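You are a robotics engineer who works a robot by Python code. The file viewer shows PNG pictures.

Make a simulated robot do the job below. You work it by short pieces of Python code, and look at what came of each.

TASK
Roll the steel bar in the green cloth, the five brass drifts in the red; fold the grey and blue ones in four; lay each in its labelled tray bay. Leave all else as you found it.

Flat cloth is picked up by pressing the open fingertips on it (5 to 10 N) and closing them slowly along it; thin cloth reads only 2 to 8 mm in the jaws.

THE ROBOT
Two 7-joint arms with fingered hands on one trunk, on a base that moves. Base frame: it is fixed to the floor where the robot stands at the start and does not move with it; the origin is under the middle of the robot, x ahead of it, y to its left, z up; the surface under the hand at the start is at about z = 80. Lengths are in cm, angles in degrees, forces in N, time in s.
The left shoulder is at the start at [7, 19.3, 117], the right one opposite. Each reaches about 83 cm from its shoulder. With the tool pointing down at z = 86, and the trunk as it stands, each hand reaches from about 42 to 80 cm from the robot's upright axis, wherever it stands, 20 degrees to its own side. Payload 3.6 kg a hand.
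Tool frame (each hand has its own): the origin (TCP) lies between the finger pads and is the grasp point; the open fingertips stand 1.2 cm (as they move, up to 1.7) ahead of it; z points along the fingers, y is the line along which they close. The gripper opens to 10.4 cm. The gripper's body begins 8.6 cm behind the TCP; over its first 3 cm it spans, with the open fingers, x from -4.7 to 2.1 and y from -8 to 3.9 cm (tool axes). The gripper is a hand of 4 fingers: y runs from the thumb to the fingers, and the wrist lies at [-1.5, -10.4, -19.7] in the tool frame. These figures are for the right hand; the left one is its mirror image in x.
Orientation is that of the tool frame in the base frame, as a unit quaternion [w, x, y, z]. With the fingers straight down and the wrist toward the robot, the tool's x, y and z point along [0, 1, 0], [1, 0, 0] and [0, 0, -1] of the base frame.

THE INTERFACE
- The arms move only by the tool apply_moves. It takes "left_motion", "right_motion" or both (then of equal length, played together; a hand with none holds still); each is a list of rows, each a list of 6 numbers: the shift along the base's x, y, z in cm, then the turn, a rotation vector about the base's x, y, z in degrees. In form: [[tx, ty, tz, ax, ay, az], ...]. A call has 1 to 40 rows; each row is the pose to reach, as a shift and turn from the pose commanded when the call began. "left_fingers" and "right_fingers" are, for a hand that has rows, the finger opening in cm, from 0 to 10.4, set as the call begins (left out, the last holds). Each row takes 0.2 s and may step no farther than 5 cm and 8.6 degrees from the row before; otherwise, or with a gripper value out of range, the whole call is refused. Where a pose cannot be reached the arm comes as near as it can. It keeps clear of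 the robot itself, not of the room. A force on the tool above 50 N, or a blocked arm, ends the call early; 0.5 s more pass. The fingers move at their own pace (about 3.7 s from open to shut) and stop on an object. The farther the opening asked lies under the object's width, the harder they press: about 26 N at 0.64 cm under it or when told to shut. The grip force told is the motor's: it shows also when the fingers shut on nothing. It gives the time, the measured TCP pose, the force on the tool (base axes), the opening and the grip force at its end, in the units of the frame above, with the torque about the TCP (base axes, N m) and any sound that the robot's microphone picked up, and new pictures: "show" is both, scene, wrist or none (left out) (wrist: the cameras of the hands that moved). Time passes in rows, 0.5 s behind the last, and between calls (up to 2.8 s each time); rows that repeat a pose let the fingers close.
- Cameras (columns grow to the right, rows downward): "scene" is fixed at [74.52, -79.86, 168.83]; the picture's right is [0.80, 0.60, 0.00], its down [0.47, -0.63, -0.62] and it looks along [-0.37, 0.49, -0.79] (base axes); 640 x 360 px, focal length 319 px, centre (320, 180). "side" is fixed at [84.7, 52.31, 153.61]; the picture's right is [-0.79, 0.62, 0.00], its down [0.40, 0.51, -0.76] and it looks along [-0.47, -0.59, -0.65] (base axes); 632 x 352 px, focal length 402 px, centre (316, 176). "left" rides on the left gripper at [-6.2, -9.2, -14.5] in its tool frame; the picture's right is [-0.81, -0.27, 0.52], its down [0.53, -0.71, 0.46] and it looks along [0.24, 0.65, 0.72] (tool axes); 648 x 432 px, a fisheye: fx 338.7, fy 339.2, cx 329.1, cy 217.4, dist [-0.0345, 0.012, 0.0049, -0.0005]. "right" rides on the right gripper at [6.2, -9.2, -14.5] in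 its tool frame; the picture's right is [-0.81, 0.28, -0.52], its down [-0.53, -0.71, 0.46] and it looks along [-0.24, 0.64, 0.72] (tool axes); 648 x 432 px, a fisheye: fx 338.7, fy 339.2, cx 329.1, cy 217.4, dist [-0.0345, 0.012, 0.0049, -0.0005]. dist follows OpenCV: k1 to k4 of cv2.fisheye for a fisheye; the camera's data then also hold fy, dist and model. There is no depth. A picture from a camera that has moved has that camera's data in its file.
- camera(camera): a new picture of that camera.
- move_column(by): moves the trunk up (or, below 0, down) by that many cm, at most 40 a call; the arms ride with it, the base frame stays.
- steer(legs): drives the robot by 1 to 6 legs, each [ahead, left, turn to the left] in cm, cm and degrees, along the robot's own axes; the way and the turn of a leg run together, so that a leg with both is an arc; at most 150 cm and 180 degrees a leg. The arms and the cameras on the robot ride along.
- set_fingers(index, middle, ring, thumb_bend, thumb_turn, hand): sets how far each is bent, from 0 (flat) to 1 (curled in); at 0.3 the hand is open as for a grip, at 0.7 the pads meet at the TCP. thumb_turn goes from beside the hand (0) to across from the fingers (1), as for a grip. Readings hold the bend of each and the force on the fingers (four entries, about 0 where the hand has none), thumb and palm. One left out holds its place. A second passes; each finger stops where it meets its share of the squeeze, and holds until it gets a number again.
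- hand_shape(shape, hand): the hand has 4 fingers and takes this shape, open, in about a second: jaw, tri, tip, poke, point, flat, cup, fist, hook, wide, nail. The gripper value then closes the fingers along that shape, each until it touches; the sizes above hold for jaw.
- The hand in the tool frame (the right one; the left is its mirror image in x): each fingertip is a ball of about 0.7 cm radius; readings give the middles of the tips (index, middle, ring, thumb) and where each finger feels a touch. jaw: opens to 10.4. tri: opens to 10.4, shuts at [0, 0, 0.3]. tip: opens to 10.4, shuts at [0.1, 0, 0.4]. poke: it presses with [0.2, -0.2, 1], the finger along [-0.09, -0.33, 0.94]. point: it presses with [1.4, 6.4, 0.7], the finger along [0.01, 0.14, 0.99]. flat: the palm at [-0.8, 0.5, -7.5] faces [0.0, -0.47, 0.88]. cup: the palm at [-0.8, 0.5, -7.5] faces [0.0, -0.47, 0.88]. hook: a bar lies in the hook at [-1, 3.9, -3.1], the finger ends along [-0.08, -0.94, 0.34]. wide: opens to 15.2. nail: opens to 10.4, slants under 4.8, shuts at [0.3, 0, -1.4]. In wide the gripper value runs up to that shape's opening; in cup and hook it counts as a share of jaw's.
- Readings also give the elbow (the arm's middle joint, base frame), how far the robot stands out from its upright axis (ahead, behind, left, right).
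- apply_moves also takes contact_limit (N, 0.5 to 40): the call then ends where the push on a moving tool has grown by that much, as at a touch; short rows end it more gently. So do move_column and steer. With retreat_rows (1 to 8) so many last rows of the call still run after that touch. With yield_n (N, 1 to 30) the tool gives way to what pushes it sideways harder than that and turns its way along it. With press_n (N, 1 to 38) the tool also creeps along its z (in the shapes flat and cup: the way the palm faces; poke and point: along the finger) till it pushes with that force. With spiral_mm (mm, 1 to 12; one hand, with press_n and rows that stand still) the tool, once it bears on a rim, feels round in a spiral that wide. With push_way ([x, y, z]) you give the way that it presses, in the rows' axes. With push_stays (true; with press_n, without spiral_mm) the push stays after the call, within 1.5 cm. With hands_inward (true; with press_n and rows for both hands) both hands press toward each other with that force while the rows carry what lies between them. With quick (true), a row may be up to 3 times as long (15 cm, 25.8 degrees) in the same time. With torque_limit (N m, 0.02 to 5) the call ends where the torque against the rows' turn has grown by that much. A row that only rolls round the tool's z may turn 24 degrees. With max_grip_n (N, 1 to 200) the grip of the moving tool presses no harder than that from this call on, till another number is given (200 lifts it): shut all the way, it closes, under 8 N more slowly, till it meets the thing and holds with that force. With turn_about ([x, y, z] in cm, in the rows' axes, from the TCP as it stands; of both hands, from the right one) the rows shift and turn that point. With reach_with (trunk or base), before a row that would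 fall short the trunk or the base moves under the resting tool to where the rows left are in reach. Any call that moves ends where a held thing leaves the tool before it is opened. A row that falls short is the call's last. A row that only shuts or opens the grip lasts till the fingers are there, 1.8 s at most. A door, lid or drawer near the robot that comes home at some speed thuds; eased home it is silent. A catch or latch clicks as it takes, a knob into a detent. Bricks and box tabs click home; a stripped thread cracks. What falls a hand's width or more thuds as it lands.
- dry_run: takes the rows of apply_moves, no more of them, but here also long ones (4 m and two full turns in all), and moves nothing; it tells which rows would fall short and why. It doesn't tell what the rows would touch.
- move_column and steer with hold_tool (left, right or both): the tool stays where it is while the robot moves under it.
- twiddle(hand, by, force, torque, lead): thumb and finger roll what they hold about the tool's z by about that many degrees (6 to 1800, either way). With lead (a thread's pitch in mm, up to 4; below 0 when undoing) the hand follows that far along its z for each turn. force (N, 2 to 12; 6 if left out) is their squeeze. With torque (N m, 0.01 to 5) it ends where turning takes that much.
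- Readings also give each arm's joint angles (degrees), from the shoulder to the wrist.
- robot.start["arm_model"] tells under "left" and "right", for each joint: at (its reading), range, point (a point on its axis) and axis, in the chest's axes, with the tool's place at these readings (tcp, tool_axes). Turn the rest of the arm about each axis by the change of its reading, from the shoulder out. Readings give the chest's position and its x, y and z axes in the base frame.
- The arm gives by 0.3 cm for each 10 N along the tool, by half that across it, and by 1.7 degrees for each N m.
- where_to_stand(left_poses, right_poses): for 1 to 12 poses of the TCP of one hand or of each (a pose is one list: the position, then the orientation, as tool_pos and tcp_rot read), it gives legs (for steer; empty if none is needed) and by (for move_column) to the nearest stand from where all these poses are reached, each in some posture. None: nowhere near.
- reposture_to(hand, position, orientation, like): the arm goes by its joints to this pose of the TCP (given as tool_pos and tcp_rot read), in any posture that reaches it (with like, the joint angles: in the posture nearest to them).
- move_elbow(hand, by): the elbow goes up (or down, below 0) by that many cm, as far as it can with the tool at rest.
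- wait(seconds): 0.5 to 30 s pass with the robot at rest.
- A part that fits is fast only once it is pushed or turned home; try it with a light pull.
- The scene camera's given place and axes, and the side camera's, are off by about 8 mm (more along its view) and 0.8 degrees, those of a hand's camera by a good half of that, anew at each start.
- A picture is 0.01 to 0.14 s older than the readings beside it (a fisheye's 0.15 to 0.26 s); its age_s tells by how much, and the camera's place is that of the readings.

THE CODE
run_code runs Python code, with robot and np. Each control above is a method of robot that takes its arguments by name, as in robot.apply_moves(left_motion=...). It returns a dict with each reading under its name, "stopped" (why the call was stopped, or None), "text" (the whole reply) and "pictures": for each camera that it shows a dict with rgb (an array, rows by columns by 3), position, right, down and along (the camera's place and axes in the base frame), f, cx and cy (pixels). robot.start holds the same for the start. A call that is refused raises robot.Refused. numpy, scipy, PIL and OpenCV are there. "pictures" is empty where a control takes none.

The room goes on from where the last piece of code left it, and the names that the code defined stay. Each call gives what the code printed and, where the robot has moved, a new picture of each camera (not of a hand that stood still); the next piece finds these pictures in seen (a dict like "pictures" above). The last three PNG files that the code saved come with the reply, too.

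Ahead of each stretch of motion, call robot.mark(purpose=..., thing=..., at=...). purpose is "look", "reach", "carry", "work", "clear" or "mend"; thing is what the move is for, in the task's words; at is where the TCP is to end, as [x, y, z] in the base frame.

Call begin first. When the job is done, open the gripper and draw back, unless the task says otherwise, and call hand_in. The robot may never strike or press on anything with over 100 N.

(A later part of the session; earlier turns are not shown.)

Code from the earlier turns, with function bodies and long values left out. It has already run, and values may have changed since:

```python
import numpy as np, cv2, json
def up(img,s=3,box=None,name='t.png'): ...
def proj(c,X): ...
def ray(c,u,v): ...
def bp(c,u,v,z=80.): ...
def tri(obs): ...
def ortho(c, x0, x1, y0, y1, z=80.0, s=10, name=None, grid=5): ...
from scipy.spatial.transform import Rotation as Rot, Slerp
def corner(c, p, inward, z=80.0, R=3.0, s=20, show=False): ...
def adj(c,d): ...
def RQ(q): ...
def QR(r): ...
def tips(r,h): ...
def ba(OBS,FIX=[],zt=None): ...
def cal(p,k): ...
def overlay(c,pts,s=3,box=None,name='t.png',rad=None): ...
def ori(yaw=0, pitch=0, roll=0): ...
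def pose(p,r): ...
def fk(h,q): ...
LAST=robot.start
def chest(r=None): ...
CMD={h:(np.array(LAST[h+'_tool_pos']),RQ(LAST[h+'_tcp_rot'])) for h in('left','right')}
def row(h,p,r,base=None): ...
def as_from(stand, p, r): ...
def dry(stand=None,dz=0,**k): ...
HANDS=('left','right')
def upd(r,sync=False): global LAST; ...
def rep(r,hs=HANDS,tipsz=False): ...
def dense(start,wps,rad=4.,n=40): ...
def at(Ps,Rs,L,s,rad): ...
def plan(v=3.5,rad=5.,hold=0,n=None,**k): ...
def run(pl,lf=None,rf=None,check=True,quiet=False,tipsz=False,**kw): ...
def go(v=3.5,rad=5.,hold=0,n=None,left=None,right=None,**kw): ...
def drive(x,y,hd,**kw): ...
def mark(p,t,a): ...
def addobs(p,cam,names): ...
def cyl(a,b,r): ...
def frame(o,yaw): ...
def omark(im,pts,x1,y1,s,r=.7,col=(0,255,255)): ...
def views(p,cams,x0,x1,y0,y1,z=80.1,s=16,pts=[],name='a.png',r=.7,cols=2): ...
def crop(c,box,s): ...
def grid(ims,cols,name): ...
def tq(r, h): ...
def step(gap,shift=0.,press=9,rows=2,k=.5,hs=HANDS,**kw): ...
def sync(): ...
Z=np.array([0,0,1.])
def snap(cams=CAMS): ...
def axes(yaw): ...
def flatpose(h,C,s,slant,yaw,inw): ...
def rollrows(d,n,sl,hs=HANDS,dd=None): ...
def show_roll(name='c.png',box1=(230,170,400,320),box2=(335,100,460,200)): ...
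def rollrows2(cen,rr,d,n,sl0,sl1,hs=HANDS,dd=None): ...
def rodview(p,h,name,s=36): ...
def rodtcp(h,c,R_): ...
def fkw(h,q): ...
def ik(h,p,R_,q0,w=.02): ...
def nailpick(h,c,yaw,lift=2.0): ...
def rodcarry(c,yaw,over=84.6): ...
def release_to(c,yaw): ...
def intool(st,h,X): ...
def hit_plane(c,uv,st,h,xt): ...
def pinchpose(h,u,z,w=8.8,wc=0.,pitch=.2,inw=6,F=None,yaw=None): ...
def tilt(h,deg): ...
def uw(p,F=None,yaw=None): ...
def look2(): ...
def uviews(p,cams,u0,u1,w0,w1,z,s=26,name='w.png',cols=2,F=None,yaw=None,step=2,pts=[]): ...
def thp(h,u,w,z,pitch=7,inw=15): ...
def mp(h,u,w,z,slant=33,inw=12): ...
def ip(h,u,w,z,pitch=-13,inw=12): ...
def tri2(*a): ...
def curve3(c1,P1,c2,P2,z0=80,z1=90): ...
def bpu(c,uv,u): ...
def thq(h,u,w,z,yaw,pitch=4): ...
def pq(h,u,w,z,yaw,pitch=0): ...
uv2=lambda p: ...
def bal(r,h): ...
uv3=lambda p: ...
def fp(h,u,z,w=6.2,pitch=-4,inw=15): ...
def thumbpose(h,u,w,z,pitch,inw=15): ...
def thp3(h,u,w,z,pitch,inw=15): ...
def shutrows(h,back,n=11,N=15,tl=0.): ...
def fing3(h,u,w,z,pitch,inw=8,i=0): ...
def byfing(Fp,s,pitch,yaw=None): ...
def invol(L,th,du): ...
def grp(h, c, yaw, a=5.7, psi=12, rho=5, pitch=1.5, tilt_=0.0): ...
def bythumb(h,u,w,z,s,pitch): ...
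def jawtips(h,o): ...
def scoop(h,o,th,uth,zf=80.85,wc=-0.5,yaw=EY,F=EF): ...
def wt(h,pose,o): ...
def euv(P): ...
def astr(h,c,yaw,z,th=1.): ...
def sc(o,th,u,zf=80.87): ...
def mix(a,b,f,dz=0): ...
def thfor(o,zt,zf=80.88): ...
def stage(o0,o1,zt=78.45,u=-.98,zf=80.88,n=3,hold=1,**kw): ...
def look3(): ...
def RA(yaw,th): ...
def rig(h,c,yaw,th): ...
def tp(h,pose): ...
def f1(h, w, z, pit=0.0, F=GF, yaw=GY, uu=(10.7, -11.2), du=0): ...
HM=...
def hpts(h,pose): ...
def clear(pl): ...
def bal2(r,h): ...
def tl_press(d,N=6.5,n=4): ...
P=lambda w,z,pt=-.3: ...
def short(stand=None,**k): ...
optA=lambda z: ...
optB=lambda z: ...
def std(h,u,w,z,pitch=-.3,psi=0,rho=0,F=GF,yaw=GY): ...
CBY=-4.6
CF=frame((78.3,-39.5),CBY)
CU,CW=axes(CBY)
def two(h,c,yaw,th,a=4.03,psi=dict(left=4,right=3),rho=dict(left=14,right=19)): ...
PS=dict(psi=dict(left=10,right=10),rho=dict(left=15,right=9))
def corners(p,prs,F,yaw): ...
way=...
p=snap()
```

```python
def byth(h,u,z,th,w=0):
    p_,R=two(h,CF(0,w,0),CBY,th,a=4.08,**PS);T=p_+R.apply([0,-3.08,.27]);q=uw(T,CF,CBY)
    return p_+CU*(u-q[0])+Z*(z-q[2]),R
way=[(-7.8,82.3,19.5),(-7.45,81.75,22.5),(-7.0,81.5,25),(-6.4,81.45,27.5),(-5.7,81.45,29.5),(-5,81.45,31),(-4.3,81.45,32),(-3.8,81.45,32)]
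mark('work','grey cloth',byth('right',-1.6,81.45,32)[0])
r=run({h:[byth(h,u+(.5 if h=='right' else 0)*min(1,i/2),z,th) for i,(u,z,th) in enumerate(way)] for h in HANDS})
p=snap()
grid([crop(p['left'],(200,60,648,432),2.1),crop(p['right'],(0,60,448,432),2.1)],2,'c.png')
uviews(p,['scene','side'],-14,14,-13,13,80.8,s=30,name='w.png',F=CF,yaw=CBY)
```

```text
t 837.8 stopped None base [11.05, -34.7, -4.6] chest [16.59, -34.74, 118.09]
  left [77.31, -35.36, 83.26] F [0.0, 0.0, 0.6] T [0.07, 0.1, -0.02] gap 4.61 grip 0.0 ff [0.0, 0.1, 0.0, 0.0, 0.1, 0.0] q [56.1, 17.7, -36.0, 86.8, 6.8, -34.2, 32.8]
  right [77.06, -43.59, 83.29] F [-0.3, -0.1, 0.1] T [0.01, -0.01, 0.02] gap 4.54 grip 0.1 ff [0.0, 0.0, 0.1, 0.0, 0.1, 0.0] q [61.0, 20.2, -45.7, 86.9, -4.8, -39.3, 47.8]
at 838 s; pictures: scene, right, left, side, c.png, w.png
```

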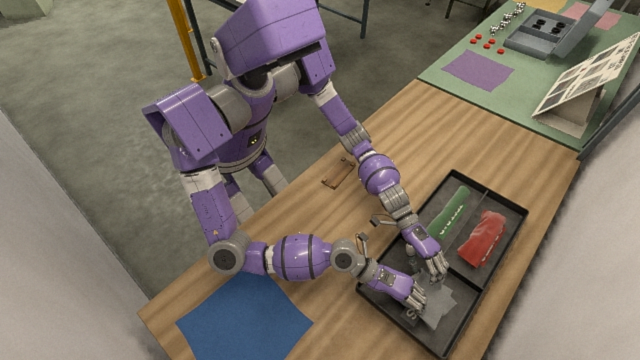

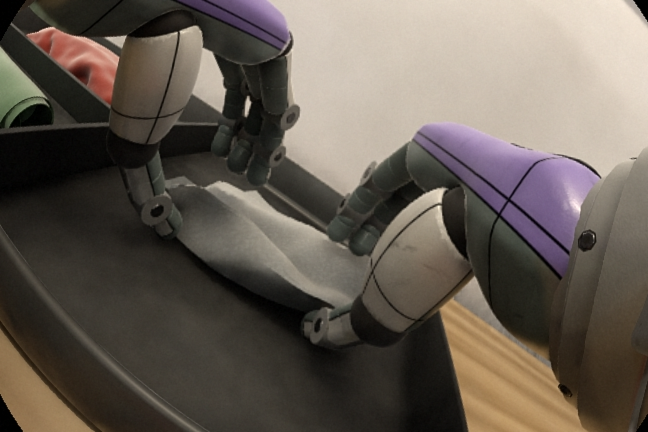

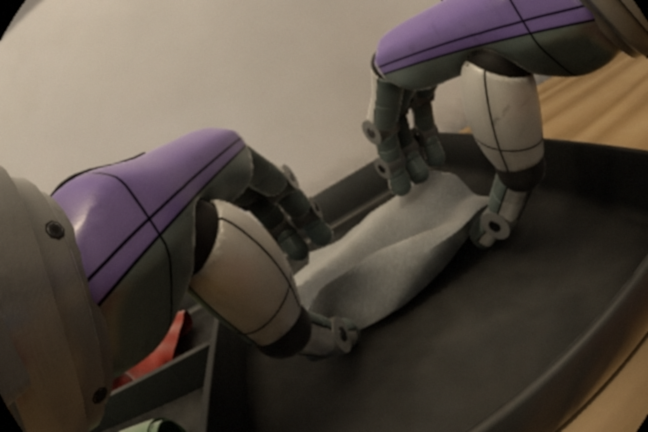

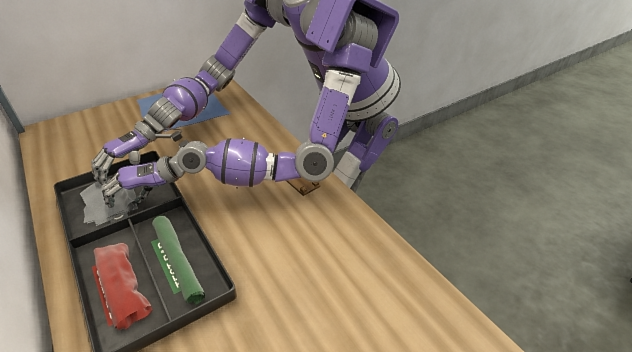

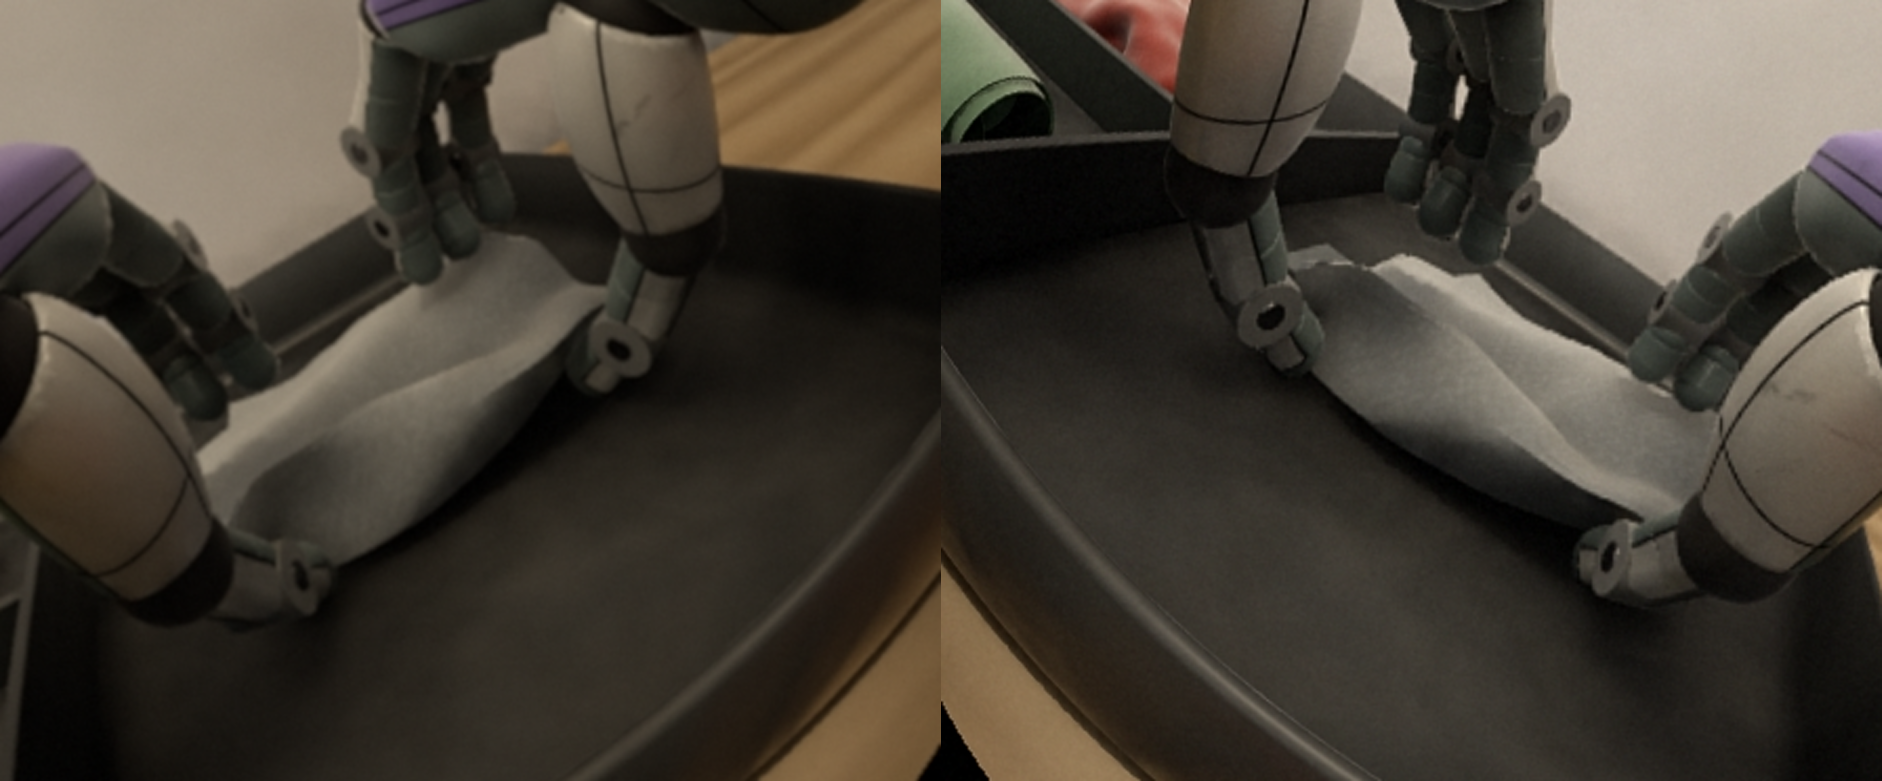

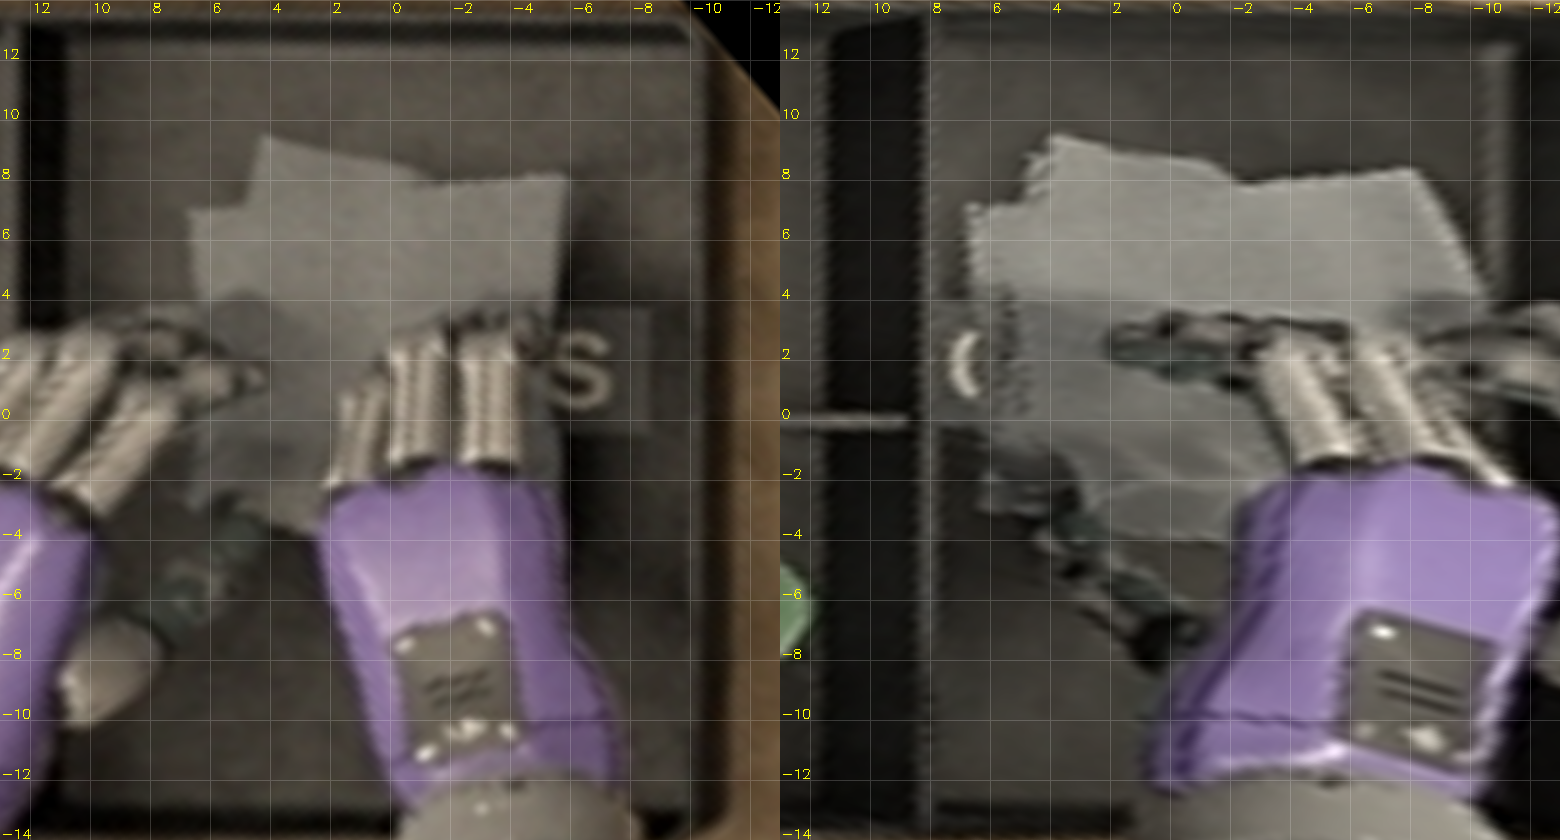

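```python
mark('clear','grey cloth',CF(-2,-7,88))
way=[(-4.6,81.5,31),(-5.6,81.6,29),(-6.5,82.0,25),(-6.9,83.0,20),(-6.7,84.4,14),(-6,85.6,9),(-5.4,86.2,6)]
wr=[0,0,0,-.4,-1.6,-3.2,-4.2]
pl={'left':[byth('left',u,z,th) for u,z,th in way],'right':[byth('right',u+.3,z+.35*max(0,-w),th,w) for (u,z,th),w in zip(way,wr)]}
r=run(pl)
p=snap()
grid([crop(p['left'],(200,60,648,432),2.1),crop(p['right'],(0,60,448,432),2.1)],2,'c.png')
uviews(p,['left','right','scene','side'],-14,14,-13,13,81.2,s=30,name='w.png',F=CF,yaw=CBY)
```

```text
t 839.8 stopped None base [11.05, -34.7, -4.6] chest [16.59, -34.75, 118.08]
  left [76.23, -35.32, 86.79] F [0.3, 0.0, 0.6] T [0.06, 0.1, -0.03] gap 4.57 grip 0.1 ff [0.0, 0.0, 0.0, 0.1, 0.0, 0.1] q [72.2, 17.6, -38.1, 82.8, 32.3, -64.9, 29.5]
  right [75.49, -47.66, 88.26] F [-0.5, -0.4, 0.2] T [0.03, -0.04, 0.0] gap 4.54 grip 0.1 ff [0.1, 0.1, 0.1, 0.1, 0.0, 0.0] q [77.5, 25.5, -45.5, 85.8, 35.3, -66.0, 33.2]
at 840 s; pictures: scene, right, left, side, c.png, w.png
```

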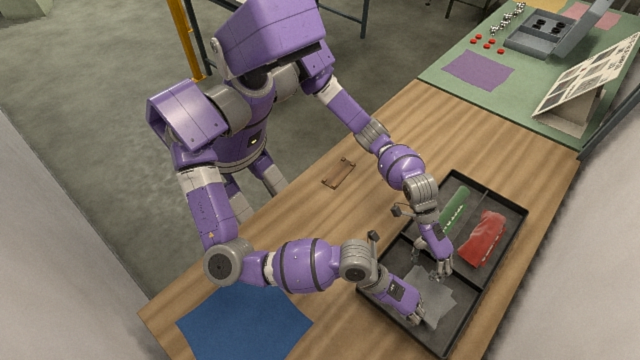

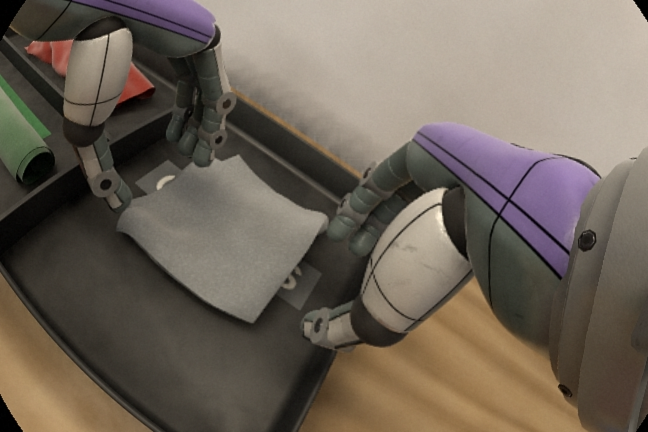

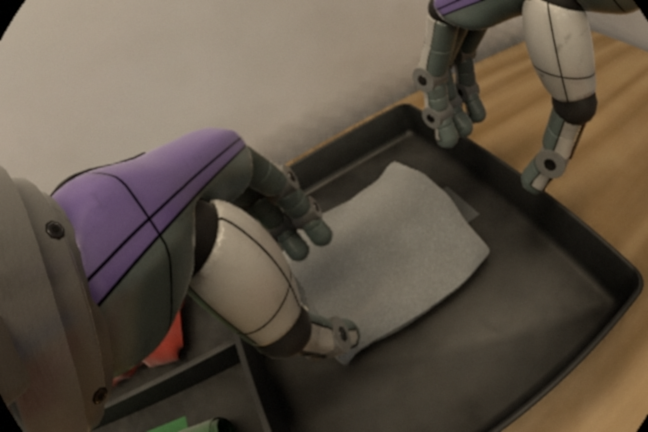

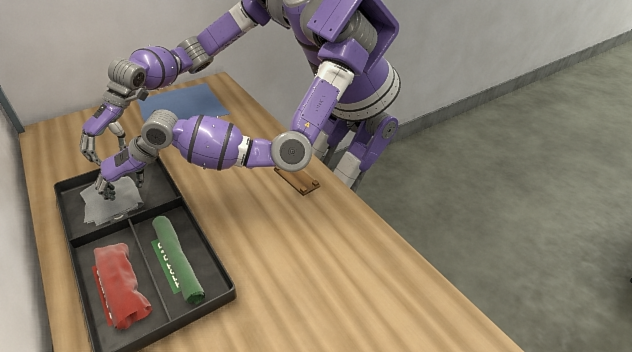

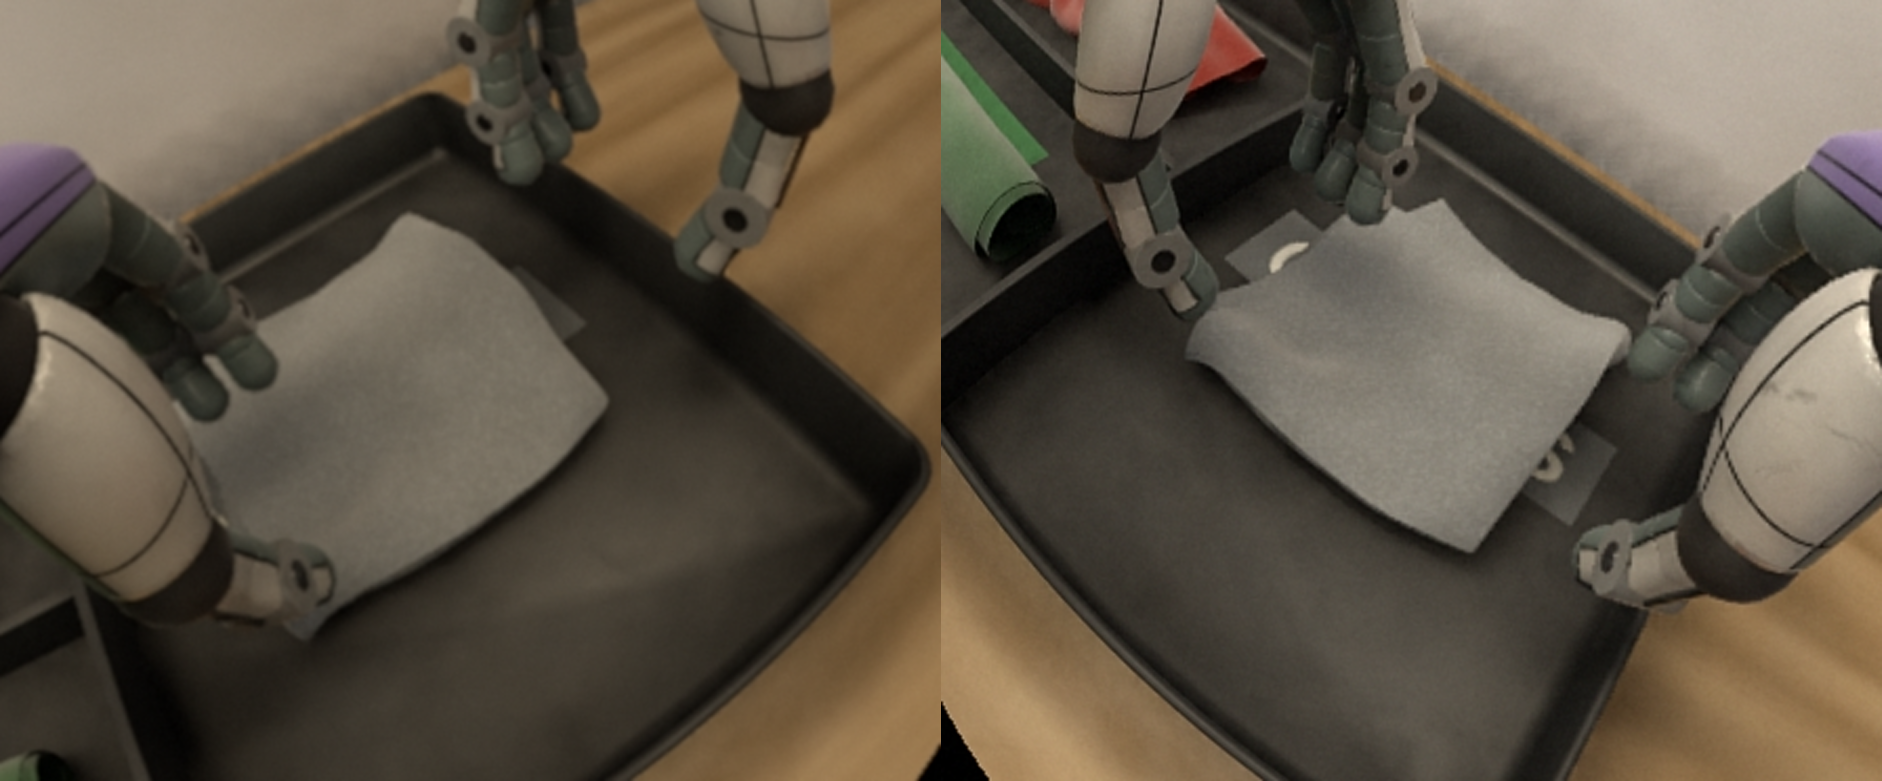

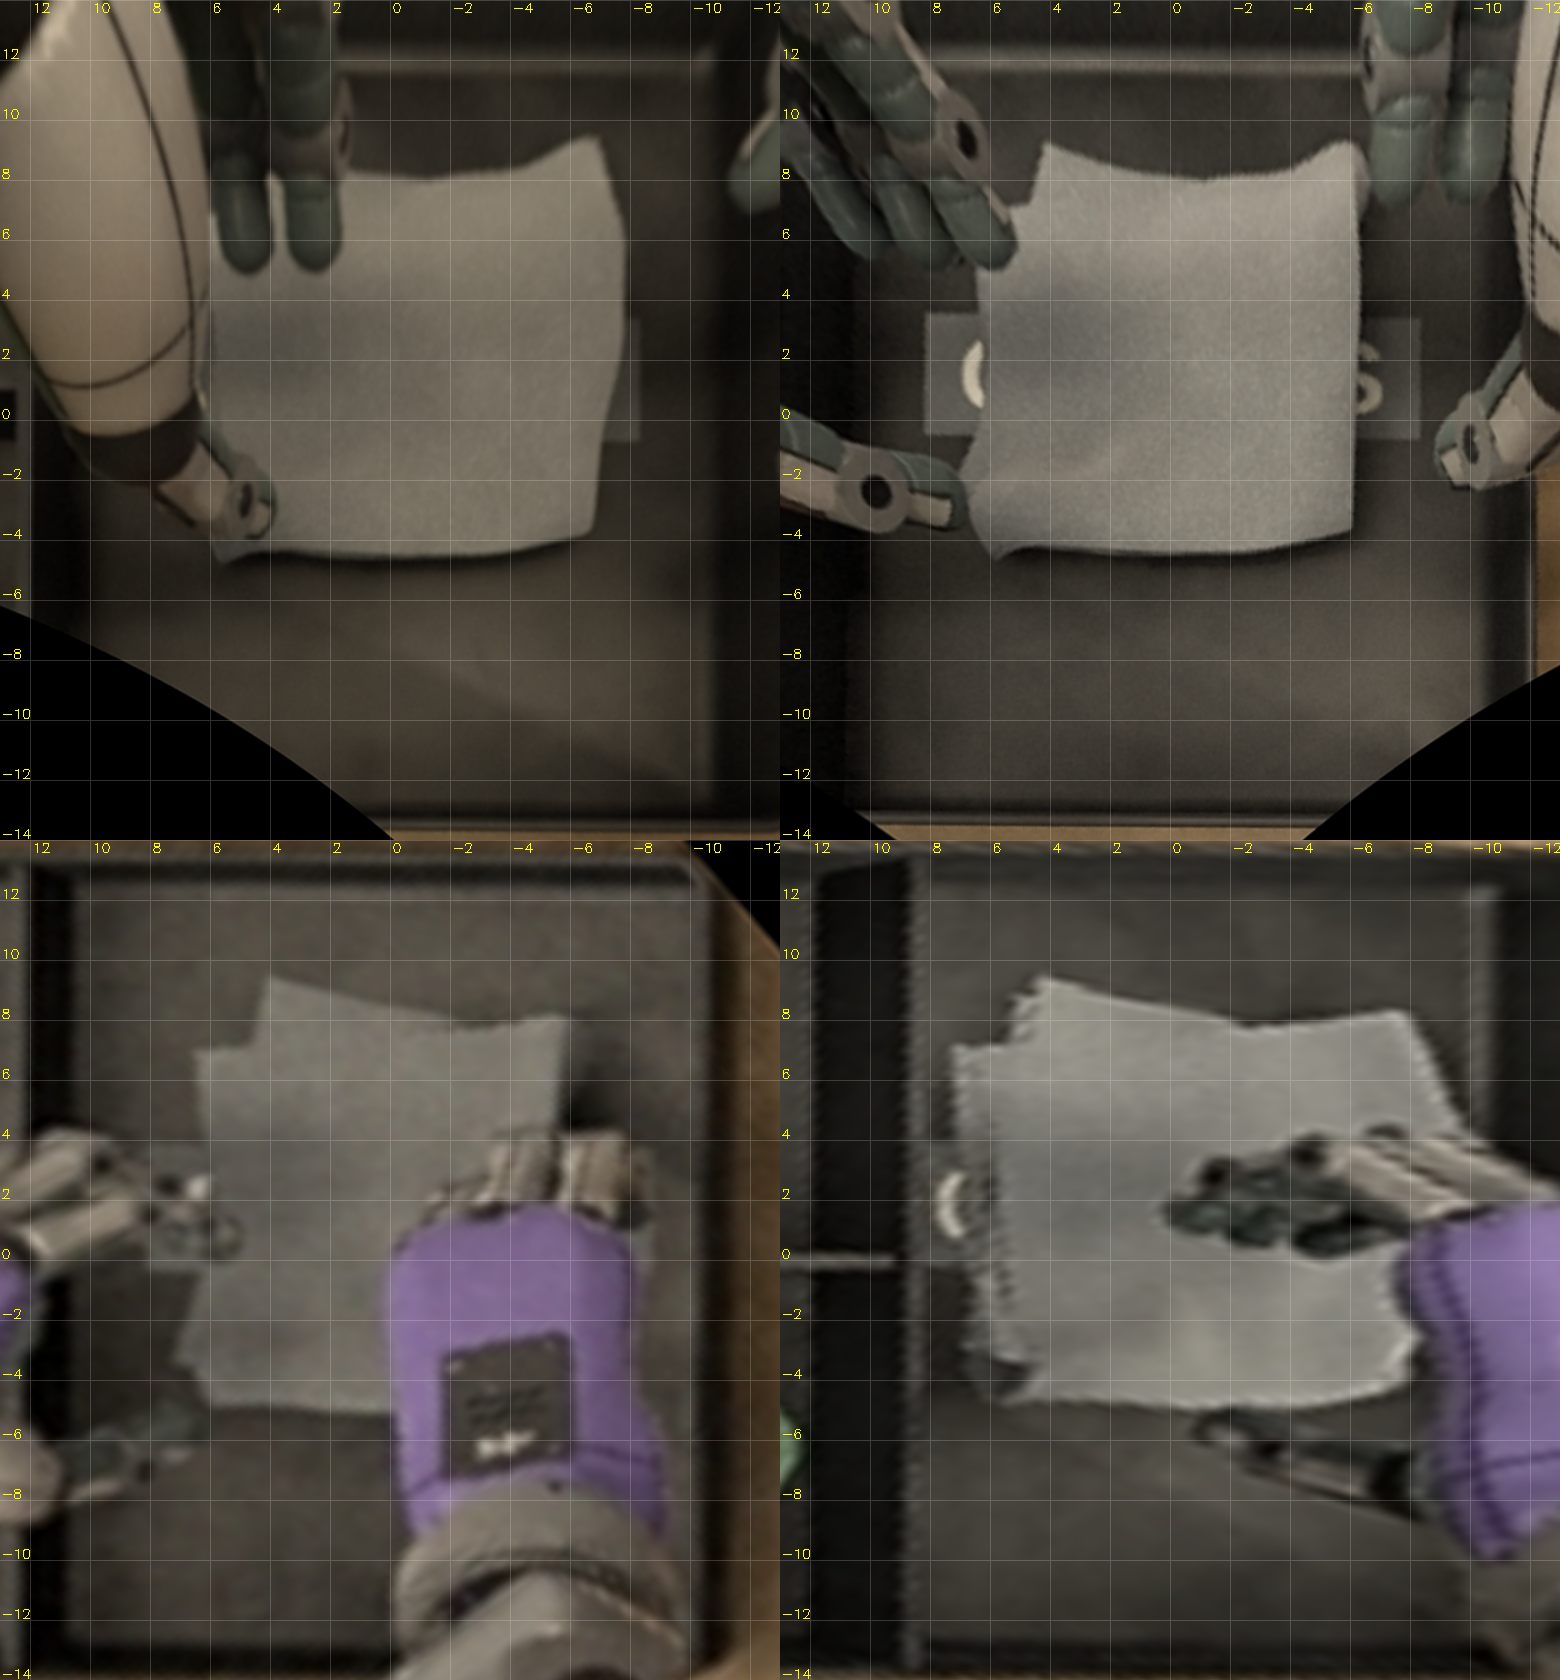

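```python
def lth(u,w,z,th=27):
    R=Rot.from_euler('z',CBY-6,degrees=True)*Rot.from_euler('x',-8,degrees=True)*ori(0,th)
    return CF(u,w,z)-R.apply([0,-3.08,.27]),R
mark('work','grey cloth',lth(3.7,4.3,81.6)[0])
print(clear({'left':[lth(5.6,2.4,81.6)],'right':[CMD['right']]}))
r=go(left=[lth(3,2.8,85.2,22),lth(5.6,2.4,83.6),lth(5.6,2.4,82.3)],v=2.5,rad=1.5,quiet=True)
r=run({'left':[lth(5.6,2.4,z) for z in(82.0,81.8,81.65,81.5,81.4)]},contact_limit=1.5,tipsz=True)
```

```text
[5.5]
t 843.3 stopped stopped in row 5 (left hand): the force on the tool changed by as much as was asked; the commanded pose now lies on the row's line, as far along as the tool got base [11.05, -34.7, -4.6] chest [16.57, -34.75, 118.08]
  left [86.66, -37.89, 83.38] F [-0.3, -0.3, 1.6] T [0.08, 0.14, 0.01] gap 4.57 grip 0.0 ff [0.1, 0.0, 0.0, 0.0, 0.0, 0.1] q [74.4, 3.8, -37.9, 54.2, -0.7, -32.6, 42.0]
    tips [[-0.56, 3.01, 0.46], [1.1, 3.0, 0.47], [2.77, 3.16, 0.1], [-0.05, -3.1, 0.26]] world [[89.42, -38.85, 84.4], [89.72, -37.23, 84.16], [90.02, -35.55, 84.33], [84.01, -37.67, 81.76]]
at 843 s; pictures: scene, left, side
```

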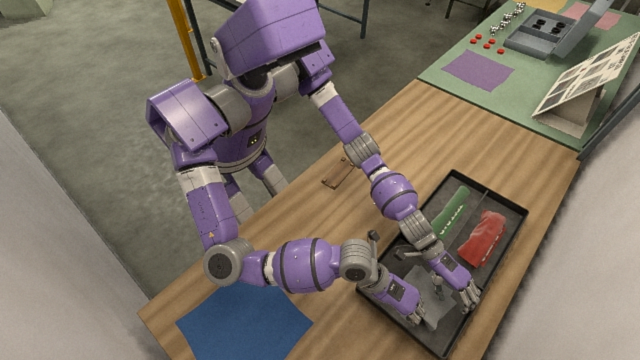

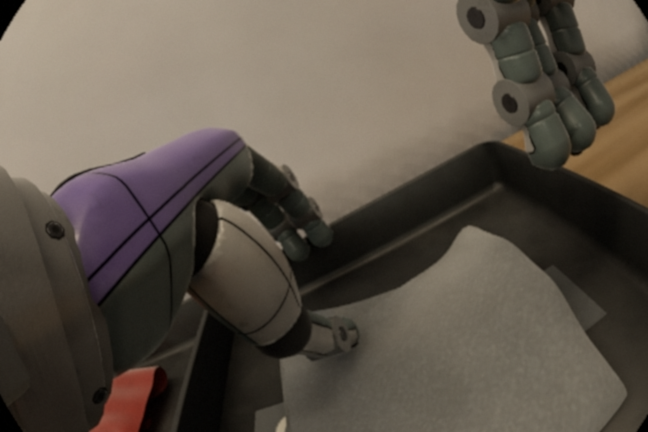

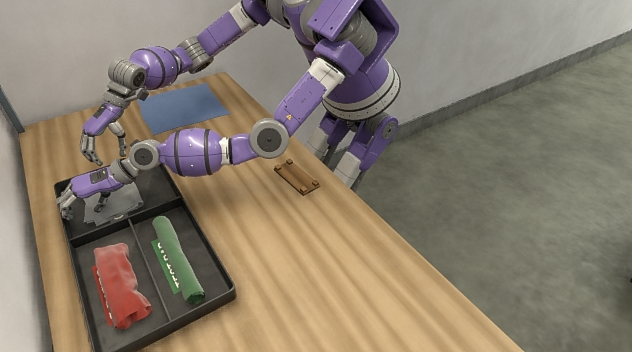

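```python
d=-CU*1.9+CW*1.8
r=run({'left':[(CMD['left'][0]+d*f-Z*.03,CMD['left'][1]) for f in(.12,.32,.55,.78,.94,1)]})
p=snap()
uviews(p,['left','right','scene','side'],-14,14,-13,13,81.2,s=30,name='w.png',F=CF,yaw=CBY)
```

```text
t 845.0 stopped None base [11.05, -34.7, -4.6] chest [16.58, -34.75, 118.08]
  left [84.94, -35.92, 83.32] F [0.4, -0.3, 1.4] T [0.06, 0.14, -0.01] gap 4.61 grip 0.1 ff [0.0, 0.0, 0.1, 0.0, 0.1, 0.1] q [70.0, 8.2, -37.5, 63.7, 0.6, -36.0, 41.3]
at 845 s; pictures: scene, left, side, w.png
```

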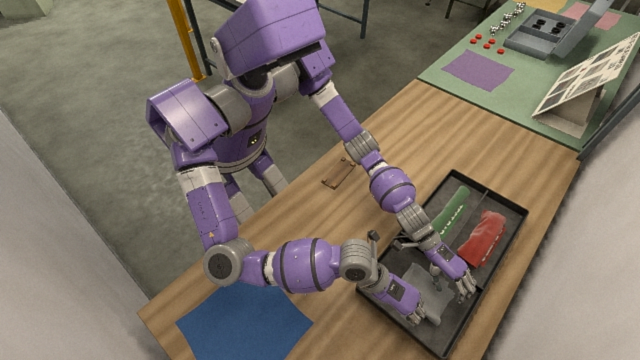

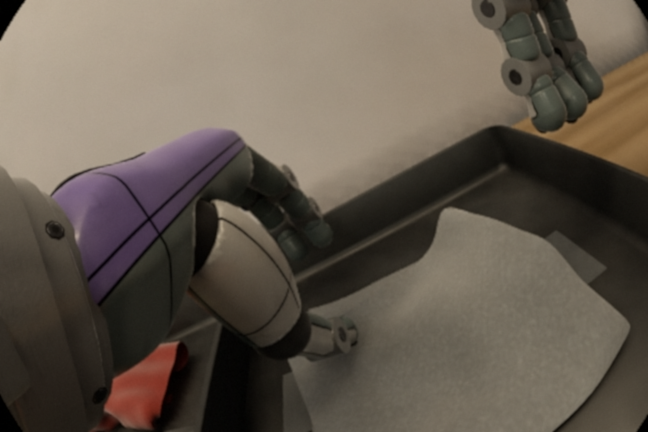

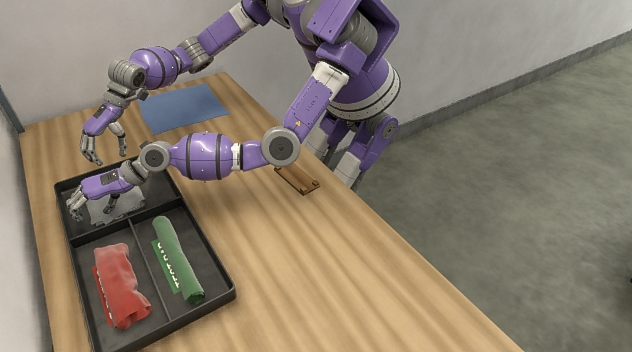

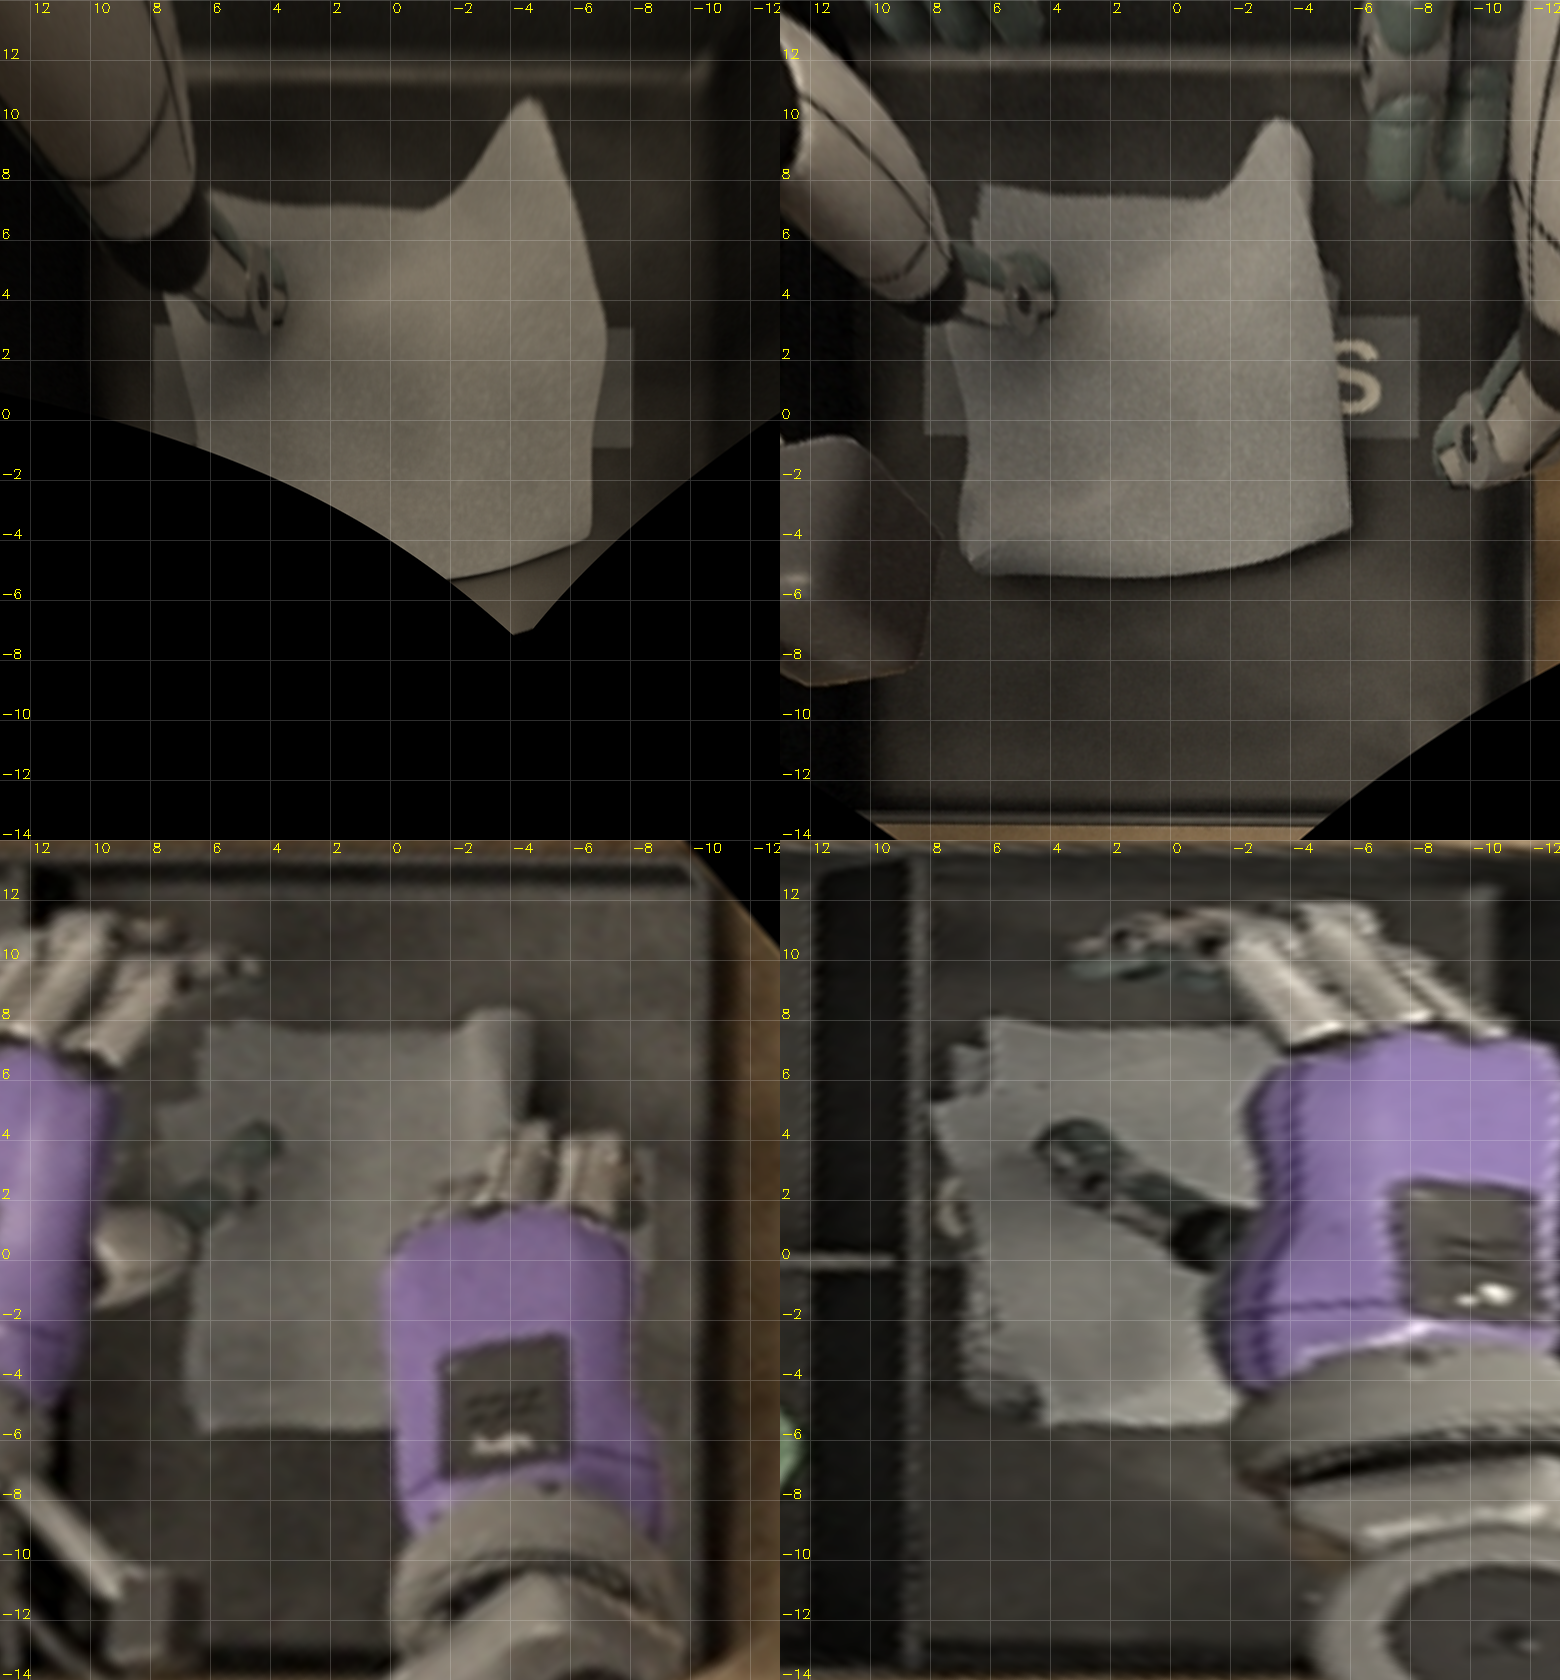

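```python
B=np.array([[59.96,-62.91],[56.22,-88.63],[30.47,-84.57],[34.14,-58.85]])
BC=B.mean(0);e=(B[0]-B[3])+(B[1]-B[2]);e2=(B[0]-B[1])+(B[3]-B[2])
BY=(np.degrees(np.arctan2(e[1],e[0]))+np.degrees(np.arctan2(e2[1],e2[0]))-90)/2
BF=frame(BC,BY);BU,BW=axes(BY);print(BC,BY)
uviews(p,['scene','side'],-17,17,-21,17,80.1,s=24,name='w.png',F=BF,yaw=BY)
def b1(h,w,z,pit=0.,uu=(10.8,-10.8)):
    return BF(uu[0] if h=='left' else uu[1],w,z),ori(BY-90,pit)
def b2(h,w,z,rho=0,psi=0): return std(h,0,w,z,psi=psi,rho=rho,F=BF,yaw=BY)
s1=[(0,91,0),(0,81.2,0),(-1.5,95,0),(8,87,15),(17,82.5,26),(20,84.6,15)]
for st in((5,-28,-50),(7,-30,-50),(7,-28,-45),(8,-30,-55)):
    a={h:[b1(h,*s) for s in s1] for h in HANDS}
    a['left']+=[b2('left',15.5,87),b2('left',15.5,81.3),b2('left',15.5,82.3,27,4),b2('left',15.5,97,15,10)]
    a['right']+=[b2('right',-2,88),b2('right',-2,88),b2('right',7.3,82.2,2,6),b2('right',7.3,97,9,10)]
    print(st,short(st,**a))
```

```text
[ 45.1975 -73.74  ] -8.572618168905677
(5, -28, -50) ['right hand would fall short: row 5 (row 5: joint 2, 6 at its end (1 is at the shoulder); short by 0.5 cm and 1.0 degrees; the last pose is in reach with the trunk moved by -5.0 cm; with reach_with the robot looks for a place from ']
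(7, -30, -50) ['right hand would fall short: row 5 (row 5: joint 2, 6 at its end (1 is at the shoulder); short by 1.3 cm and 2.0 degrees; the last pose is in reach with the trunk moved by -5.0 cm; with reach_with the robot looks for a place from ']
(7, -28, -45) ['every row is in reach']
(8, -30, -55) ['right hand would fall short: row 5, 6 (row 5: joint 2, 6 at its end (1 is at the shoulder); short by 2.7 cm and 3.0 degrees; the last pose is in reach with the trunk moved by -5.0 cm; with reach_with the robot looks for a place fr']
at 845 s; pictures: scene, side, w.png
```

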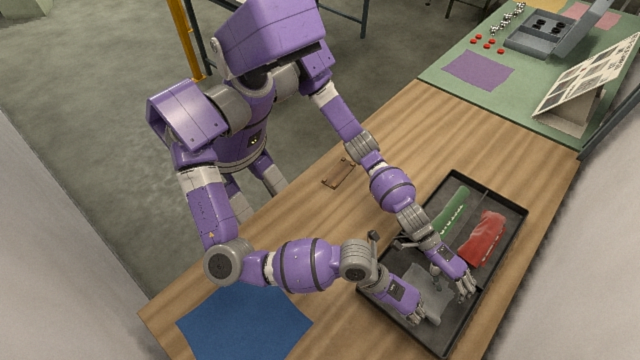

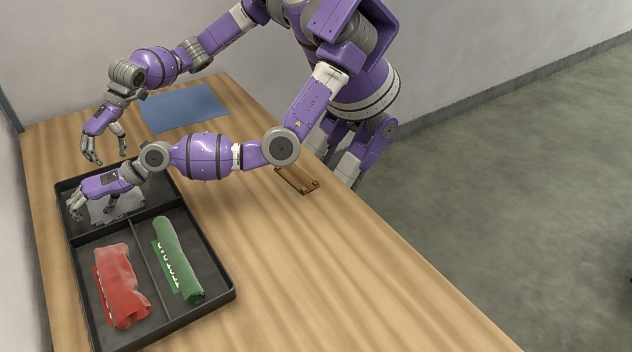

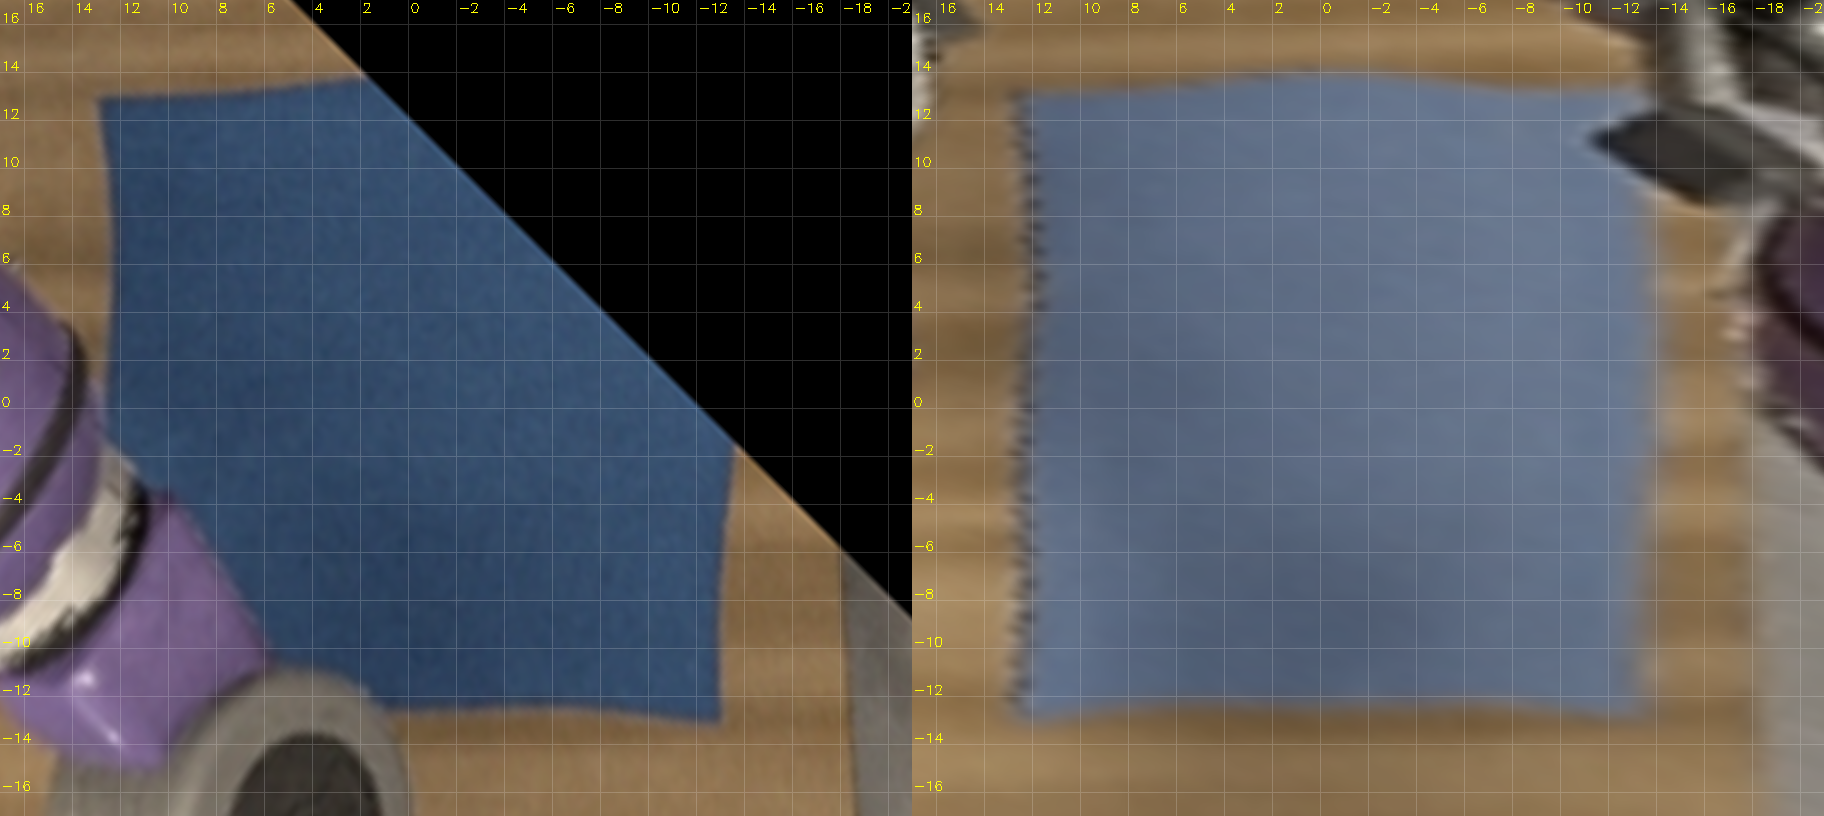

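```python
import inspect
print(HM)
print(CMD['left'][0],CMD['right'][0], LAST['robot x, y, heading'])
p=snap()
grid([p[k]['rgb'] if p[k]['rgb'].shape[:2]==(432,648) else cv2.resize(p[k]['rgb'],(648,432)) for k in ['left','right']],2,'a.png')
from PIL import Image
Image.fromarray(cv2.resize(p['scene']['rgb'],None,fx=2,fy=2,interpolation=cv2.INTER_CUBIC)).save('b.png')
Image.fromarray(cv2.resize(p['side']['rgb'],None,fx=2,fy=2,interpolation=cv2.INTER_CUBIC)).save('c.png')
```

```text
[[  0.6   4.5  -2.5   1.3]
 [ -2.8   4.5  -2.5   1.3]
 [  0.   -4.8  -3.    1.3]
 [ -1.    1.5  -9.5   3.8]
 [ -1.5  -3.5 -13.    3.8]
 [ -1.5  -7.5 -16.8   3.8]
 [ -1.5 -10.4 -19.7   4.3]
 [  6.2  -9.2 -14.5   2. ]]
[ 84.91047819 -35.94342006  83.35      ] [ 75.5387408  -47.58459143  88.25303819] [11.05, -34.7, -4.6]
at 845 s; pictures: a.png, b.png, c.png
```

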